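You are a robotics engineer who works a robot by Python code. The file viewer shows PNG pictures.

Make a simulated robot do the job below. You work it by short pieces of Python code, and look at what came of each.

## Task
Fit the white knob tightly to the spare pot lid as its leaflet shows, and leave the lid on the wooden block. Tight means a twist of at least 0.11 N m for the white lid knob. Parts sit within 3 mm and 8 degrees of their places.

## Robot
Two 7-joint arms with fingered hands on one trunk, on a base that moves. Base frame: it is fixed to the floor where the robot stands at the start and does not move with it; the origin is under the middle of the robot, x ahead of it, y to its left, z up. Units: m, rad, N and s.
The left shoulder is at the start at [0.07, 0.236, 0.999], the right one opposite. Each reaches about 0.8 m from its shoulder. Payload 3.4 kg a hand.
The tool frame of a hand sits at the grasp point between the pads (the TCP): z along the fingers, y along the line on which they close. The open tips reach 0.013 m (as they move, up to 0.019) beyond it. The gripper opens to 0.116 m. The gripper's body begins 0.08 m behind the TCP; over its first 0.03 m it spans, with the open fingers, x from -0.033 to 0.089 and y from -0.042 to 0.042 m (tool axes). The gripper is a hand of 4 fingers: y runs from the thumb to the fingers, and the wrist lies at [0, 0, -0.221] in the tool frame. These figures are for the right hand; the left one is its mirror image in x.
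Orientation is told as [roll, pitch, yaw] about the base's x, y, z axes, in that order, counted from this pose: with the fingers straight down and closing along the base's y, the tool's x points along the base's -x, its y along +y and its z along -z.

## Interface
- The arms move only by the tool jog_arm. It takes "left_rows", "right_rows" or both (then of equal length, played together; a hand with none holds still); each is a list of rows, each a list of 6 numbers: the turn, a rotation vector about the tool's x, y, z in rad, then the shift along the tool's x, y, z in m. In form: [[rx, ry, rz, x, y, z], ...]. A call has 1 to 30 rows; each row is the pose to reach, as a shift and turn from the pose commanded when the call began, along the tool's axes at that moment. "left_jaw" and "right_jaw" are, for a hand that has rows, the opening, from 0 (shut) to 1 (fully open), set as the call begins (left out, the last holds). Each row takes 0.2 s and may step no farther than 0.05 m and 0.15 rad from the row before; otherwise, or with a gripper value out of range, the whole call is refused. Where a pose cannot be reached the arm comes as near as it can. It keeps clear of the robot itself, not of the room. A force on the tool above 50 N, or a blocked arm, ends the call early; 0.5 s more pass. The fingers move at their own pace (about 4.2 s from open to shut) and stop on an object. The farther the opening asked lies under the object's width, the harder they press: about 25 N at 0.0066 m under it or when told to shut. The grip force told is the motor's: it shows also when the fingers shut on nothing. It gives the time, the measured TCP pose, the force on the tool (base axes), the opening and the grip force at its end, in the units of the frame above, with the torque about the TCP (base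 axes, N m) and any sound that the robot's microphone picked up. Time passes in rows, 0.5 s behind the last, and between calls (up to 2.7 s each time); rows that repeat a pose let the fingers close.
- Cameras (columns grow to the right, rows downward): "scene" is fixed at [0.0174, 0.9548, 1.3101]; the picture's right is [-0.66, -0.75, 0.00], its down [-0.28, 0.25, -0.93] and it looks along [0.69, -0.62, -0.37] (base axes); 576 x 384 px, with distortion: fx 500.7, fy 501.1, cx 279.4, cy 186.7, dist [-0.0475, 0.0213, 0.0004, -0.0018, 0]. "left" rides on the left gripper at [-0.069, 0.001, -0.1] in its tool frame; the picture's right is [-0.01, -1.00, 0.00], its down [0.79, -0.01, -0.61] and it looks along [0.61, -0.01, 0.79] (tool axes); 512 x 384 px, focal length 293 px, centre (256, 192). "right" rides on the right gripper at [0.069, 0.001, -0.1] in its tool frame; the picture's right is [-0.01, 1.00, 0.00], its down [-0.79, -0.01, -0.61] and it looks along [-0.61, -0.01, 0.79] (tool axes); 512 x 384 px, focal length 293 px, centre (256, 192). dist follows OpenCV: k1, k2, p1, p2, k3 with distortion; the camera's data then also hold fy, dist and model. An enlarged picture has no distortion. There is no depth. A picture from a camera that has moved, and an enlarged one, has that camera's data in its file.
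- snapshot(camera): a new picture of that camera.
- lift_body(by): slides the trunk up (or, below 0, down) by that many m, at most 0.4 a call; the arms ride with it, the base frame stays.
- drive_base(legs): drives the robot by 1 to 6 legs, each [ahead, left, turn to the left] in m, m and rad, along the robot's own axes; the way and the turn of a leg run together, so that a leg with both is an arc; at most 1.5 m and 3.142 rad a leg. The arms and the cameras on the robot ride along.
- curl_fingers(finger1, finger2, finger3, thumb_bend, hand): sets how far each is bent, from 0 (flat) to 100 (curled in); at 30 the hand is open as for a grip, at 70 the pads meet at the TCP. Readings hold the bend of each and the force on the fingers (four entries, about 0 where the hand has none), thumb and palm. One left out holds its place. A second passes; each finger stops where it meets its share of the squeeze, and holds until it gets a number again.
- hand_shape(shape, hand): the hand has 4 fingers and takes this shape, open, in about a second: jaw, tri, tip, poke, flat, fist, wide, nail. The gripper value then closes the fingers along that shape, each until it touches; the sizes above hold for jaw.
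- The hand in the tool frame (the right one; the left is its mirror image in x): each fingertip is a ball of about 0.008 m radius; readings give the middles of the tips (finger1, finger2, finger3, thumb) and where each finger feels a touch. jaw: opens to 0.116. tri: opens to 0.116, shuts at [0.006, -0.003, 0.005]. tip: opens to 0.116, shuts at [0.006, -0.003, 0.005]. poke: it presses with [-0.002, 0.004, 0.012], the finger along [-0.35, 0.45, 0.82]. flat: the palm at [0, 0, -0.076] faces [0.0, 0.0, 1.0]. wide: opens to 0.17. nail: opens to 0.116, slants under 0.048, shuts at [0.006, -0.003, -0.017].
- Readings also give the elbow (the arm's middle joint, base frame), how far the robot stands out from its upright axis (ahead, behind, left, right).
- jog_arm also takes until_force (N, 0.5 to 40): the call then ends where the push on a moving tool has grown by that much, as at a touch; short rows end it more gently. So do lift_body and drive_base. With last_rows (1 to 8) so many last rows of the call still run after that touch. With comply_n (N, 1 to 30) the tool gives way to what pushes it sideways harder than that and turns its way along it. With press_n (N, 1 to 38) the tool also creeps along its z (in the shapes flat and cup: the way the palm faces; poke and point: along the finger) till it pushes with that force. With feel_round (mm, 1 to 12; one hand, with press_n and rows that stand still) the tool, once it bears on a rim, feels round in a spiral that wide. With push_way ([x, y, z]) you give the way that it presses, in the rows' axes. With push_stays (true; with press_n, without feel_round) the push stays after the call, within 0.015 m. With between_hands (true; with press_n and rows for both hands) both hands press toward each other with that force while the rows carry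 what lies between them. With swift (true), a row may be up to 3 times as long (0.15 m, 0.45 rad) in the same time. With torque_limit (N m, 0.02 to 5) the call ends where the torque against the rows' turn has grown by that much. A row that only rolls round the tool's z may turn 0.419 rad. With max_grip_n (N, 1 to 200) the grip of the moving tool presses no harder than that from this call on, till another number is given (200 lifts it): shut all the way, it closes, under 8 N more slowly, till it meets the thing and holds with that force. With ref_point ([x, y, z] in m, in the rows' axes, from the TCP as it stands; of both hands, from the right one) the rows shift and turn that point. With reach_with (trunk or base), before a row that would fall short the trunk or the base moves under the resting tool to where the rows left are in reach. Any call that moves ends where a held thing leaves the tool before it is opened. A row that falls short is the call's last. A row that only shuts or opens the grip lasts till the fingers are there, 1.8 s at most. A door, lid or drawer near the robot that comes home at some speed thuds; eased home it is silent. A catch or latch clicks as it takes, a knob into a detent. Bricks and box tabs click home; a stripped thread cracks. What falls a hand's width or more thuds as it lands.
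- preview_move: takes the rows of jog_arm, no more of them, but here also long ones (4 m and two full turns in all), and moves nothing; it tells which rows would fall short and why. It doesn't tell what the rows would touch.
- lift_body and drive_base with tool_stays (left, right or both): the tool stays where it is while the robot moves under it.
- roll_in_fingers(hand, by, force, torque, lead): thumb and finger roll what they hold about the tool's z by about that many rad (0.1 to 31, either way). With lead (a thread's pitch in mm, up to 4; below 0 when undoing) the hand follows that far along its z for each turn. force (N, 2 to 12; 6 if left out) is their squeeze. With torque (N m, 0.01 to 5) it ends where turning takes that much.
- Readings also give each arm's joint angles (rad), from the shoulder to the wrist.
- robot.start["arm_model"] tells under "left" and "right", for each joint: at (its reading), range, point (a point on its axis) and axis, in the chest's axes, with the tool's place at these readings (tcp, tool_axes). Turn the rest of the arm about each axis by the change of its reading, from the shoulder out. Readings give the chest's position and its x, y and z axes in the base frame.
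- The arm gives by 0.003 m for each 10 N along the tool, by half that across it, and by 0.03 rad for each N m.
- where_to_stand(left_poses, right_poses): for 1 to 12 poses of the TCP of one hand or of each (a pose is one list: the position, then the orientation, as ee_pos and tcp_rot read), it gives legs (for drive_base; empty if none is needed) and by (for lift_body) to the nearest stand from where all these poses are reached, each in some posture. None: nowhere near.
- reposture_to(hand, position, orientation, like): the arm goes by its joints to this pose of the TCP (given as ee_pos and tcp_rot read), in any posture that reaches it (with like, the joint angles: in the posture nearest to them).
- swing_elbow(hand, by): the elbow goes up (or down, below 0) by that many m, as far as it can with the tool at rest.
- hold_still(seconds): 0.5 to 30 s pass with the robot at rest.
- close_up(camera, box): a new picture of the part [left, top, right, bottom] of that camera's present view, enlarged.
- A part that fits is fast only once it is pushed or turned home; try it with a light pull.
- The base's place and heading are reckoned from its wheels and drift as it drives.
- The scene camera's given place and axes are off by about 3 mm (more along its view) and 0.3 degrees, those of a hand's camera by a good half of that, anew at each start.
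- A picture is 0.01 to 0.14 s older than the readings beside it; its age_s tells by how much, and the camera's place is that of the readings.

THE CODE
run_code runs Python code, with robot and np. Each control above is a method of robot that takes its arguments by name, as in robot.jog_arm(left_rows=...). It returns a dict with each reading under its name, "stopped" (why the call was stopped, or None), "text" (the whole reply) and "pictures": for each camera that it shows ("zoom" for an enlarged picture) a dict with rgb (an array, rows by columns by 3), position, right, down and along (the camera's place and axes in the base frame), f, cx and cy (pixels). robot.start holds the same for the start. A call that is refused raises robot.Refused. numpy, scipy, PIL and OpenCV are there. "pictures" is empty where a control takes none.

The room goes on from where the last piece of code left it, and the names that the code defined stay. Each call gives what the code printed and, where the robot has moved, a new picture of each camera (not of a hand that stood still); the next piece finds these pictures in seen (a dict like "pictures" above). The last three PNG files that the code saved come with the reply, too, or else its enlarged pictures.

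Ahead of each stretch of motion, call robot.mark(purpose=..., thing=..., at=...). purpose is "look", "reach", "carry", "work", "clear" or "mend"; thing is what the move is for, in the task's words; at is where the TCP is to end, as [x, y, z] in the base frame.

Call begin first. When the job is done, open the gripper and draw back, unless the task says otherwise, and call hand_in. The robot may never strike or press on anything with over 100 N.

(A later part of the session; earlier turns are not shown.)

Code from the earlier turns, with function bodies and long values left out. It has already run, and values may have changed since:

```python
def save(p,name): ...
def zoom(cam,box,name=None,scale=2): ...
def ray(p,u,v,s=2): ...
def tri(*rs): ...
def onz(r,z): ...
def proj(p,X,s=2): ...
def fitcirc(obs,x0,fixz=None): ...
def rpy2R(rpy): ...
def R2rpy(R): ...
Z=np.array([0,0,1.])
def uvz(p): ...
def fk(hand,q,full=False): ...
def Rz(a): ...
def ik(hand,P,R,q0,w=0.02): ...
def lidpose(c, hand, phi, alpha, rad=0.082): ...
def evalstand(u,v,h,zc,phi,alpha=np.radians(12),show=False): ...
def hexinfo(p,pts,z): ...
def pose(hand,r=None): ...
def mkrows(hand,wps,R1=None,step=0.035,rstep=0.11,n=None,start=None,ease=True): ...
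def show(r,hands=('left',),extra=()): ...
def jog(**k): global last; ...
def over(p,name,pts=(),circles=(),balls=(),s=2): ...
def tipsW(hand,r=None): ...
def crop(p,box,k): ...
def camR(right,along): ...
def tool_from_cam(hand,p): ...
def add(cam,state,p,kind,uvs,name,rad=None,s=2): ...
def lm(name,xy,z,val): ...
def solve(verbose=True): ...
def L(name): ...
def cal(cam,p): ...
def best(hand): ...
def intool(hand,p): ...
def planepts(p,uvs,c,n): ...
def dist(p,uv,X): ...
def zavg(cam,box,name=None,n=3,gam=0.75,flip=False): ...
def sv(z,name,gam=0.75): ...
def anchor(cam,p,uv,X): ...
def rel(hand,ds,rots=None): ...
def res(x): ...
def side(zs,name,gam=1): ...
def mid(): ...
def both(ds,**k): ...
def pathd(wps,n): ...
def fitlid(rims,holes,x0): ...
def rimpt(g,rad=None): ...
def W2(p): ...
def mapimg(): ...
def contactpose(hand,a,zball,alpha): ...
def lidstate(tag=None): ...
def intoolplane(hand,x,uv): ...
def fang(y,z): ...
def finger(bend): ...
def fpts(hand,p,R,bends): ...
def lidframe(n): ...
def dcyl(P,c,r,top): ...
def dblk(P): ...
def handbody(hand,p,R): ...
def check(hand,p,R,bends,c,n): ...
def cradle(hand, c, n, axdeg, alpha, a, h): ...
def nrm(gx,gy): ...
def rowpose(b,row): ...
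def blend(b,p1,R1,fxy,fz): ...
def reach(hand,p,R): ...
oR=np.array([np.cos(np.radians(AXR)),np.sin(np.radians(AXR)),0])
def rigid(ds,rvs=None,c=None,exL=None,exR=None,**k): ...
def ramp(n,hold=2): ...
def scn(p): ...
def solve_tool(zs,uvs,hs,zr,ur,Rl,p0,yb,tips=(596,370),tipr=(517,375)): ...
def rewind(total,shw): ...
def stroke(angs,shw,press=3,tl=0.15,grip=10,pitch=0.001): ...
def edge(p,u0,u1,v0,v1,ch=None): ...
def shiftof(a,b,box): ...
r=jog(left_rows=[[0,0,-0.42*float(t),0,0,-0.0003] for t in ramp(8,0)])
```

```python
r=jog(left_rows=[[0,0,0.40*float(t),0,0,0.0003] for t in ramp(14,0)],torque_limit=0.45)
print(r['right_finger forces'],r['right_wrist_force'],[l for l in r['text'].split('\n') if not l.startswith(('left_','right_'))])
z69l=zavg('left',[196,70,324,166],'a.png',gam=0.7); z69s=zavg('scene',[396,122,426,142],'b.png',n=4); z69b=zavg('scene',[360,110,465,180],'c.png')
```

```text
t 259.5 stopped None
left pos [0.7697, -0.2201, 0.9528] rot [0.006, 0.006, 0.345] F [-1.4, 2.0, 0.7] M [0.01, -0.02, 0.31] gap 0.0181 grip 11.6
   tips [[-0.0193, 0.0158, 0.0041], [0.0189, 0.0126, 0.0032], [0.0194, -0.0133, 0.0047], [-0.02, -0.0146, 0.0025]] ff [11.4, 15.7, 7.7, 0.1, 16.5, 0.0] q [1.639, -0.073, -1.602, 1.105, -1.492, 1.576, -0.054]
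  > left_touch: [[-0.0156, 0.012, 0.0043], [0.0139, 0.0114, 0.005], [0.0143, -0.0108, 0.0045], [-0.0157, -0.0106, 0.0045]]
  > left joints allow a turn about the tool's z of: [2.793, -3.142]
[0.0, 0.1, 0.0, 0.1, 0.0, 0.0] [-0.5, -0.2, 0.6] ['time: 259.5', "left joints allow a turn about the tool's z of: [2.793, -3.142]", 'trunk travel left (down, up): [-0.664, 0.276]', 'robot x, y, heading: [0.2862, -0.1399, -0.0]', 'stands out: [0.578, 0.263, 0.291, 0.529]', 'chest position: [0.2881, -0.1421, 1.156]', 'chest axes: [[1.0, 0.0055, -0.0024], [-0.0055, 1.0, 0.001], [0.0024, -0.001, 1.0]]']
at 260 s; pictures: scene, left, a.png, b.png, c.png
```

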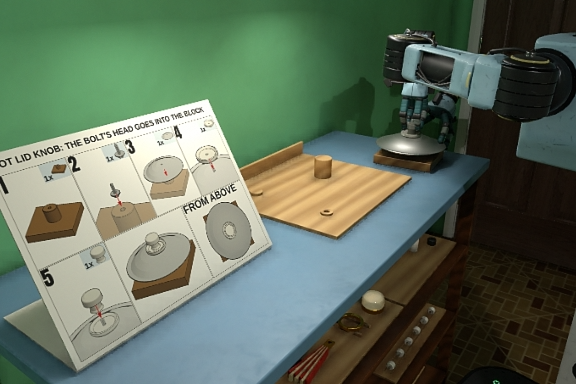

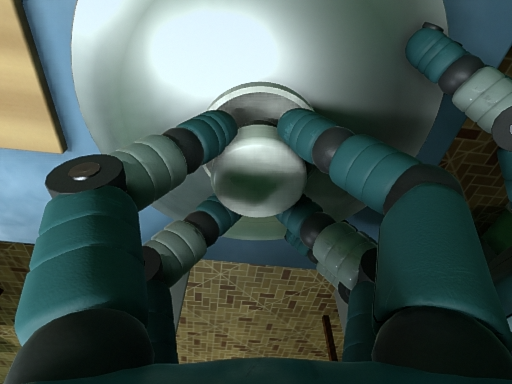

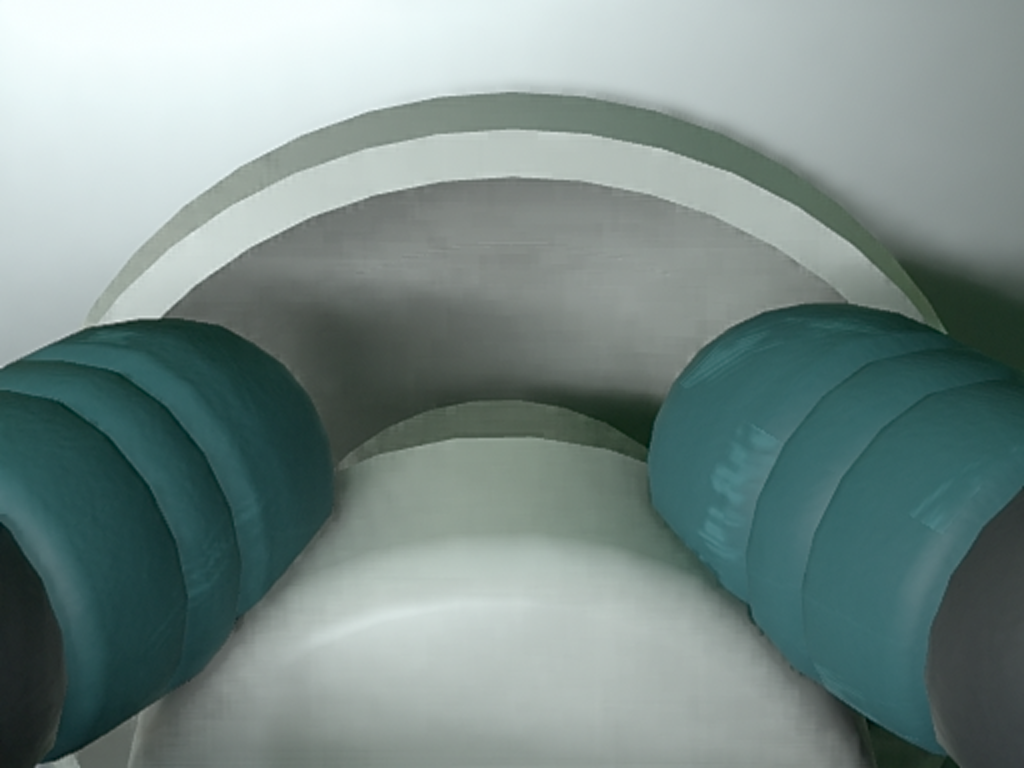

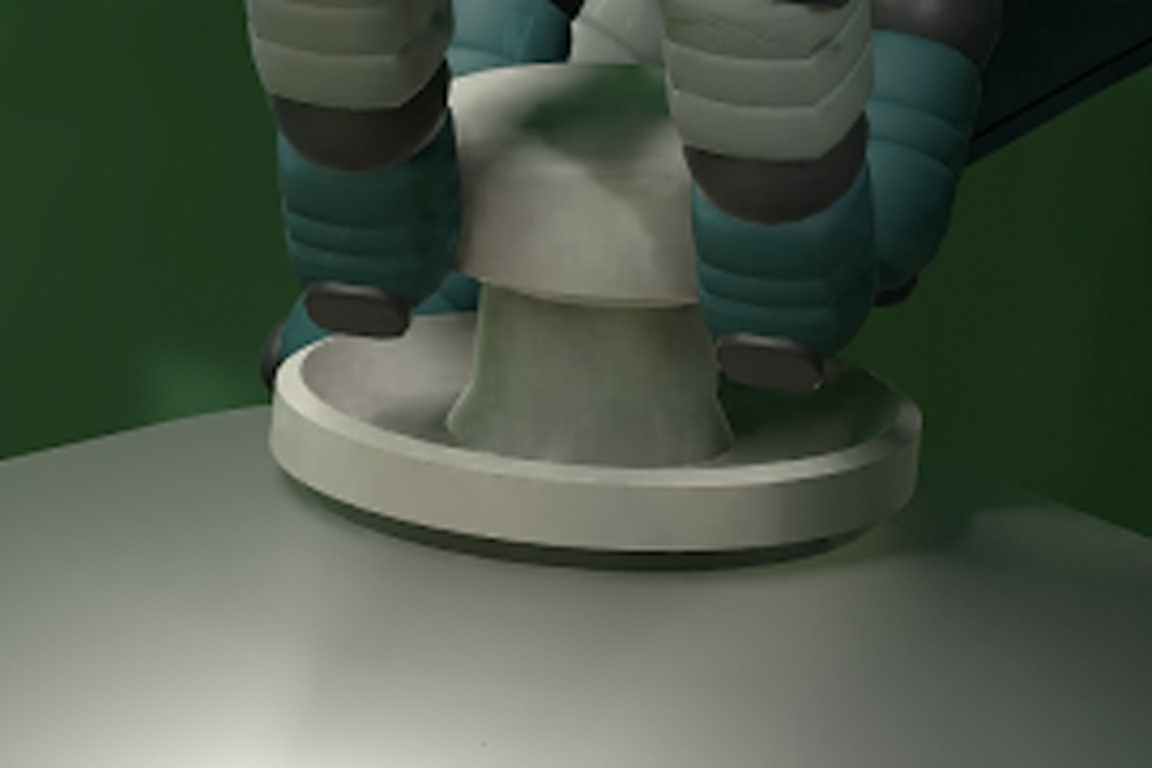

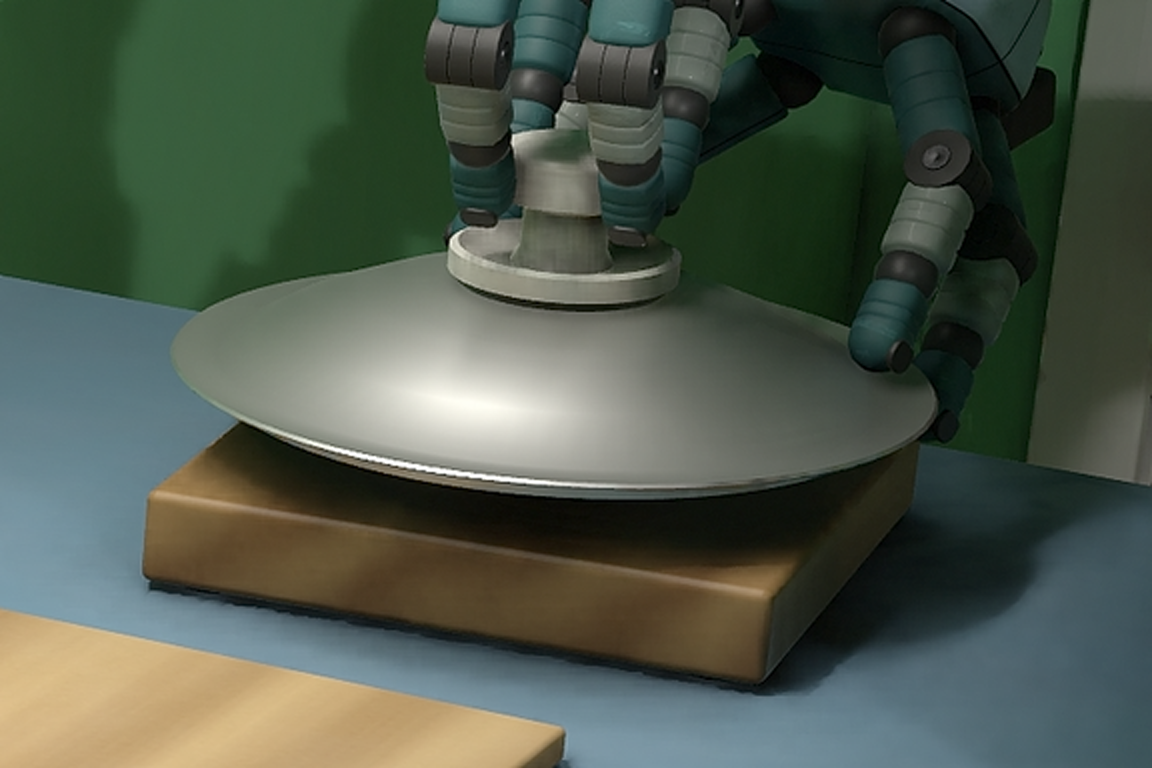

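```python
robot.mark(purpose='clear',thing='spare pot lid',at=[0.74,-0.42,0.99])
sr=[0.004,0.014,0.030,0.050,0.072,0.094,0.114,0.126,0.130]
zr=[0.001,0.002,0.007,0.019,0.037,0.057,0.074,0.084,0.087]
xr=[0,0,0,0.002,0.008,0.016,0.024,0.029,0.030]
r=jog(right_rows=rel('right',[oR*a+Z*b+np.array([-c,0,0]) for a,b,c in zip(sr,zr,xr)]),left_rows=[[0,0,-0.09*float(t),0,0,0] for t in ramp(5,4)])
z70l=zavg('left',[196,70,324,166],'a.png',gam=0.7); z70b=zavg('scene',[360,110,465,180],'c.png')
```

```text
t 262.0 stopped None
left pos [0.7701, -0.2205, 0.9528] rot [0.005, 0.003, 0.421] F [-1.8, 1.1, 0.1] M [0.01, 0.02, 0.01] gap 0.0182 grip 11.4
   tips [[-0.0187, 0.0166, 0.0029], [0.0183, 0.0136, 0.004], [0.0194, -0.0133, 0.0047], [-0.0189, -0.0141, 0.0035]] ff [13.4, 12.4, 10.9, 0.0, 14.1, 0.1] q [1.639, -0.072, -1.602, 1.107, -1.492, 1.573, 0.021]
right pos [0.737, -0.4174, 0.9909] rot [-0.022, -0.725, 1.566] F [0.1, 0.3, 0.7] M [0.02, -0.01, -0.01] gap 0.1063 grip 0.1
   tips [[0.0188, 0.0619, 0.0041], [-0.0184, 0.0624, 0.0038], [-0.0183, -0.0614, 0.0047], [0.019, -0.0608, 0.0042]] ff [0.0, 0.1, 0.1, 0.0, 0.0, 0.0] q [1.344, 1.393, -1.314, 1.745, -0.927, 1.344, 0.298]
  > left_touch: [[-0.0151, 0.0113, 0.0042], [0.0132, 0.0103, 0.0052], [0.0153, -0.0108, 0.0034], [-0.0154, -0.0114, 0.0036]]
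  > left joints allow a turn about the tool's z of: [2.967, -2.967]
  > right joints allow a turn about the tool's z of: [2.618, -3.316]
at 262 s; pictures: scene, right, left, a.png, c.png
```

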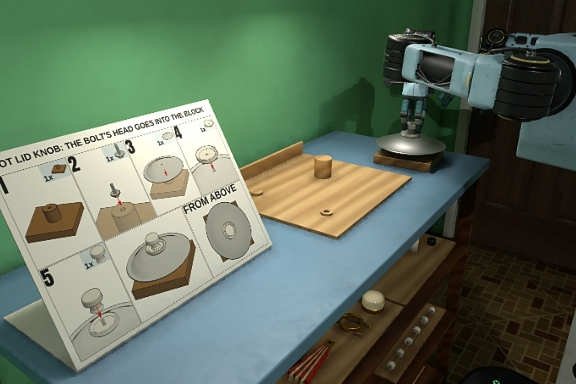

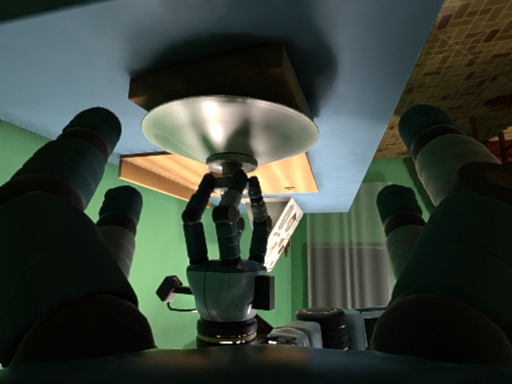

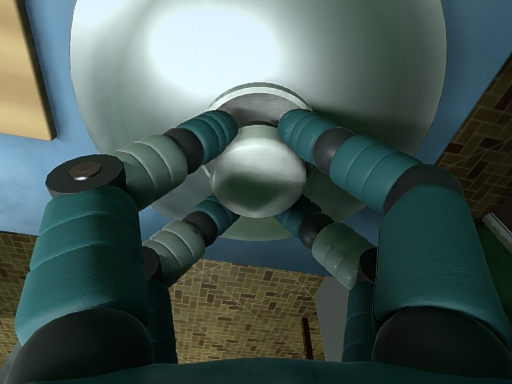

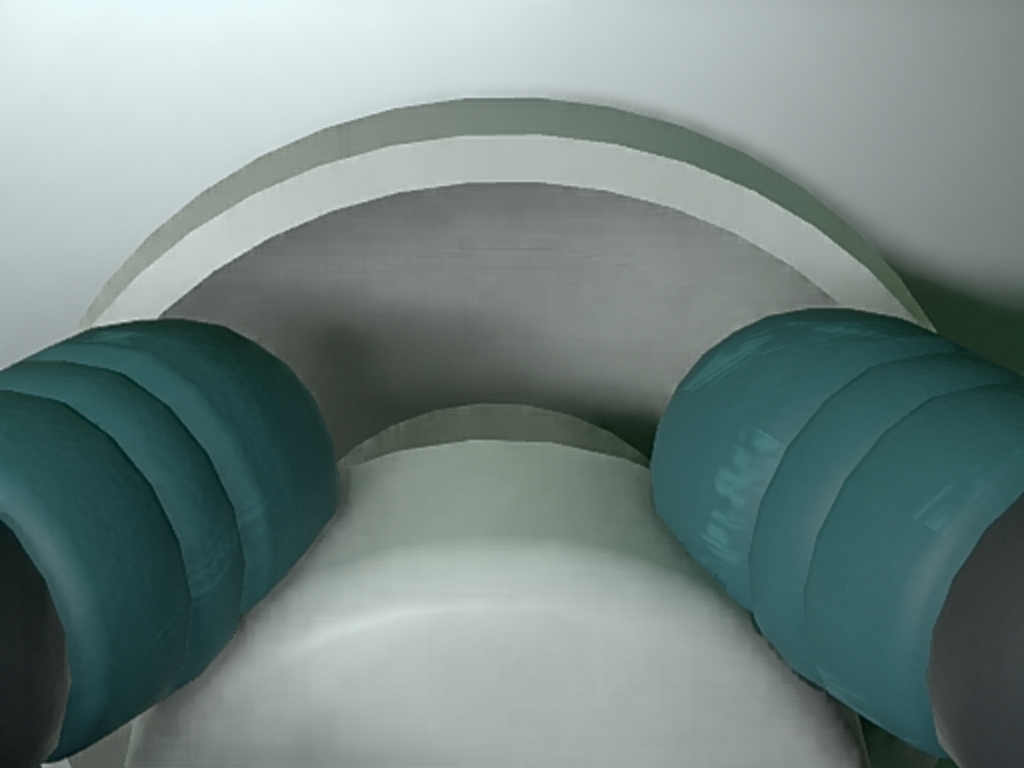

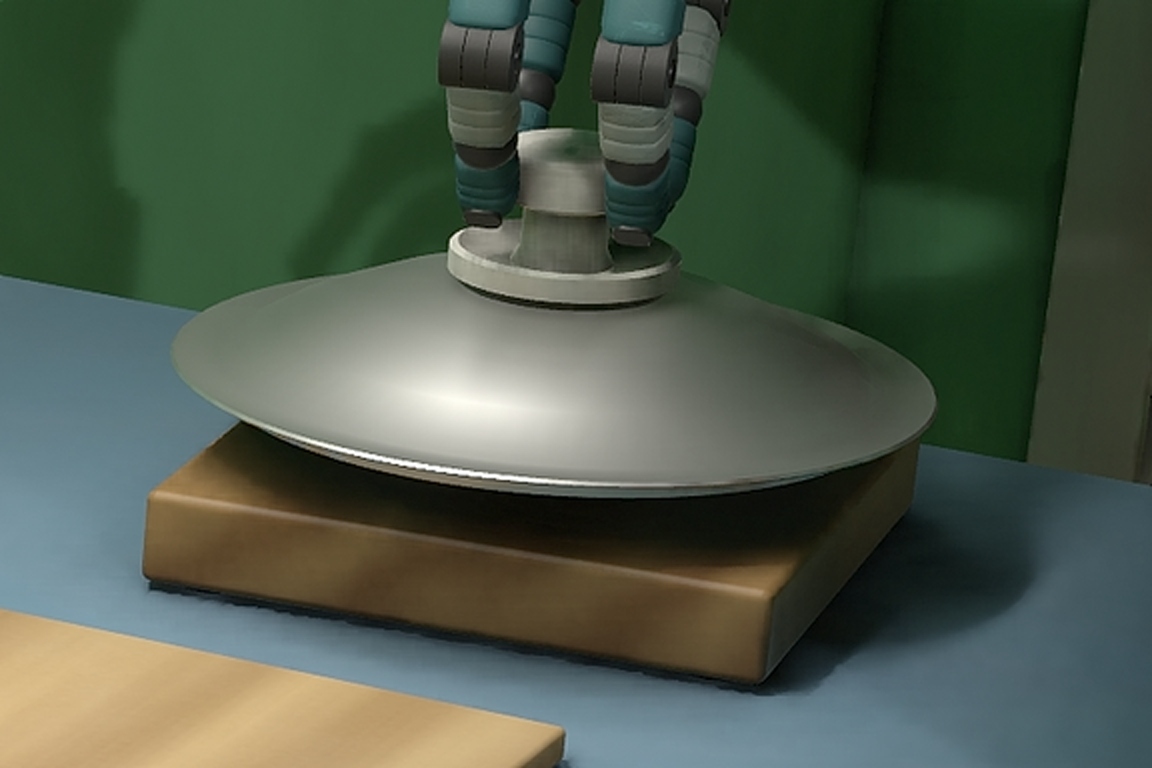

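```python
robot.mark(purpose='clear',thing='white lid knob',at=[0.72,-0.10,1.05])
r=jog(left_rows=[[0,0,-0.15*float(t),0,0,0] for t in ramp(3,0)])
if r['left_moment'][2]>-0.075:
    pl,Rl=pose('left')
    rows=mkrows('left',[pl+[0,0,0.035],pl+[-0.012,0.03,0.08],[0.72,-0.10,1.05]],Rl,start=(pl,Rl),n=9)
    r=jog(left_rows=[[0,0,0,0,0,0]]+rows,left_jaw=0.45)
    z71b=zavg('scene',[360,110,465,180],'a.png'); z71s=zavg('scene',[396,122,426,142],'b.png'); z71r=zavg('right',[160,100,300,205],'c.png',gam=0.6)
```

```text
t 263.2 stopped None
left pos [0.7703, -0.2205, 0.9528] rot [0.007, 0.005, 0.571] F [-0.9, -0.9, 3.1] M [-0.02, -0.03, 0.01] gap 0.0181 grip 11.8
   tips [[-0.0187, 0.0166, 0.0029], [0.0183, 0.0136, 0.004], [0.0194, -0.0133, 0.0047], [-0.0189, -0.0141, 0.0035]] ff [13.2, 11.5, 12.5, 0.1, 14.3, 0.0] q [1.641, -0.07, -1.604, 1.105, -1.487, 1.573, 0.168]
  > left_touch: [[-0.0146, 0.0118, 0.0037], [0.0135, 0.0108, 0.0051], [0.0147, -0.0101, 0.0046], [-0.0156, -0.0111, 0.0037]]
  > left joints allow a turn about the tool's z of: [3.142, -2.793]
t 266.6 stopped None
left pos [0.7206, -0.1019, 1.0489] rot [0.005, 0.003, 0.57] F [1.0, 0.6, -1.3] M [0.04, -0.02, 0.04] gap 0.0521 grip 0.0
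   tips [[-0.0184, 0.0348, 0.0052], [0.0187, 0.0345, 0.0043], [0.0195, -0.0341, 0.0042], [-0.0183, -0.0339, 0.0052]] ff [0.1, 0.0, 0.0, 0.1, 0.0, 0.1] q [1.782, 0.408, -1.459, 1.679, -1.353, 1.744, 0.295]
  > left joints allow a turn about the tool's z of: [3.316, -2.793]
at 267 s; pictures: scene, left, a.png, b.png, c.png
```

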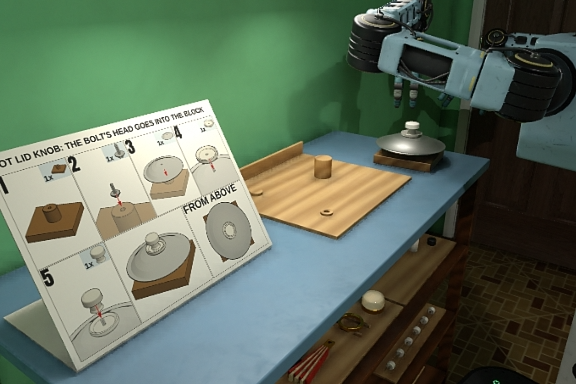

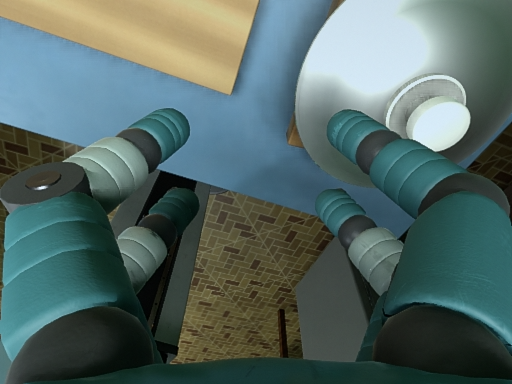

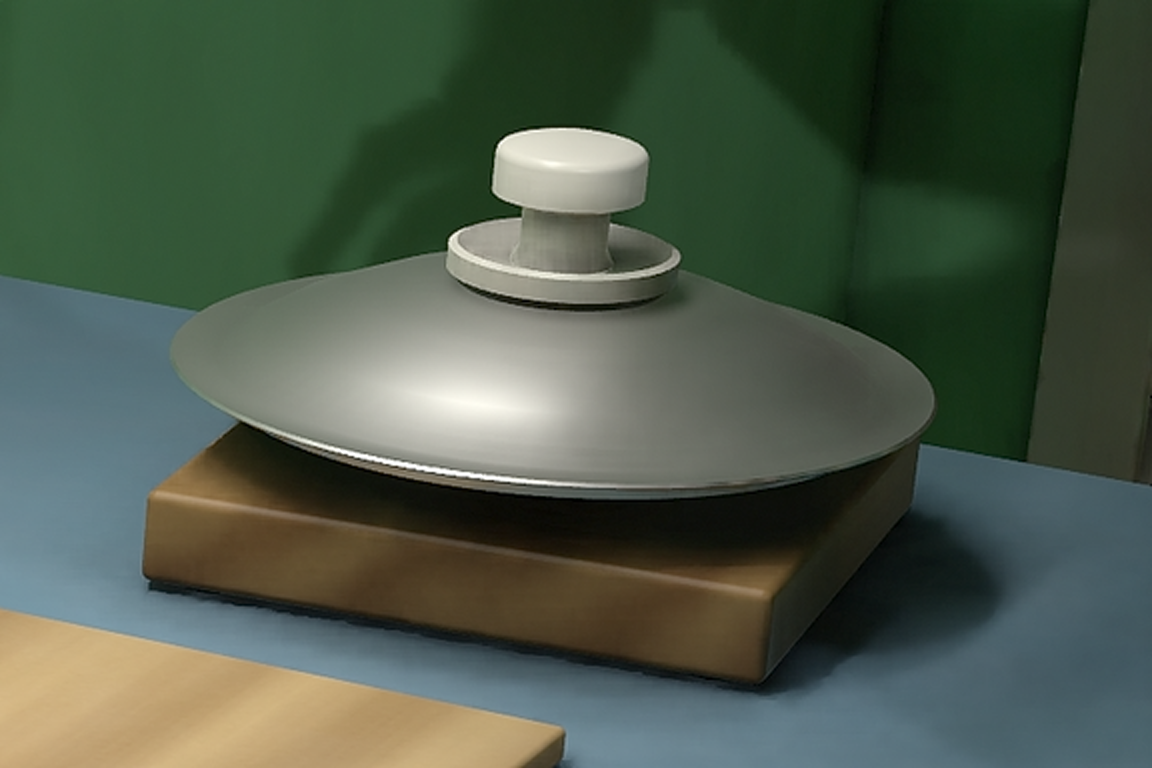

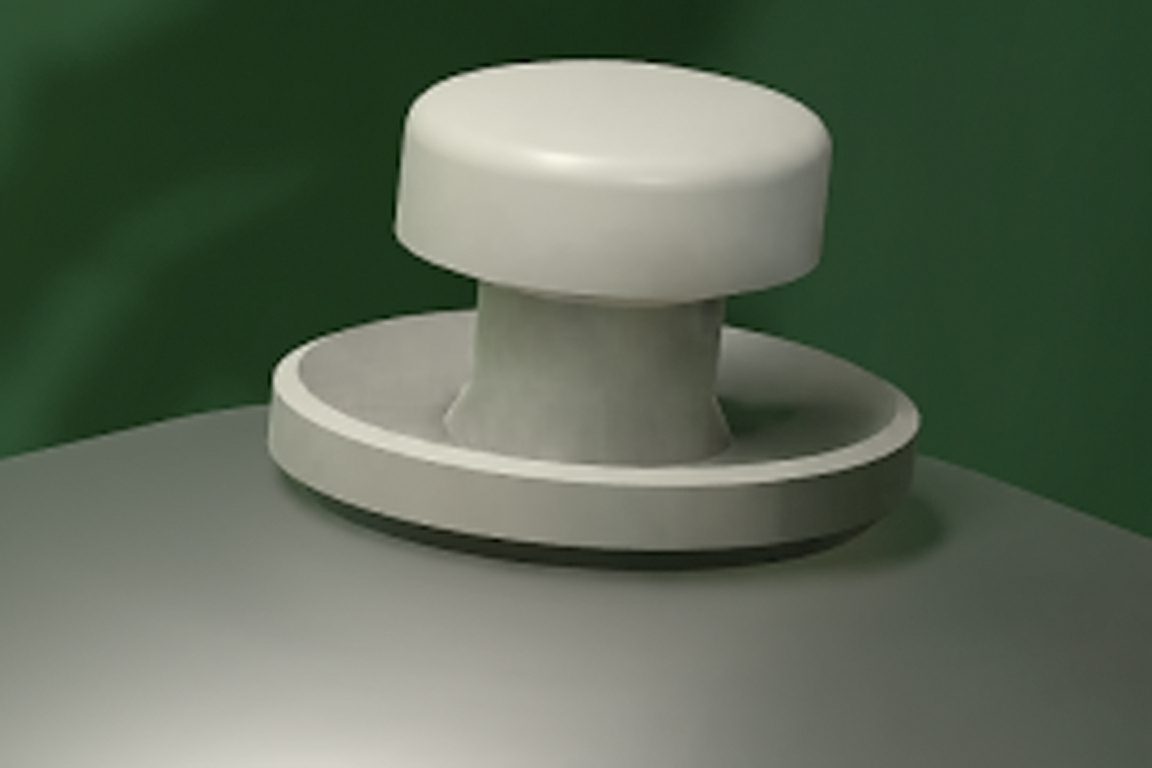

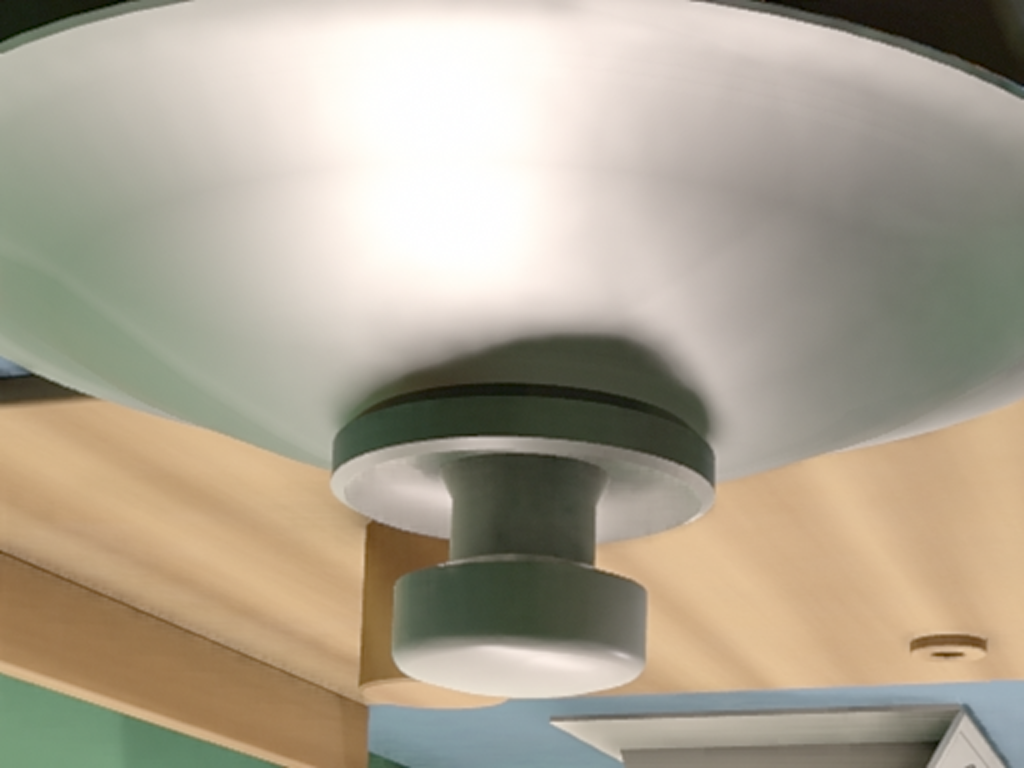

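Request:
hand_in()

```text
Handed in.
```

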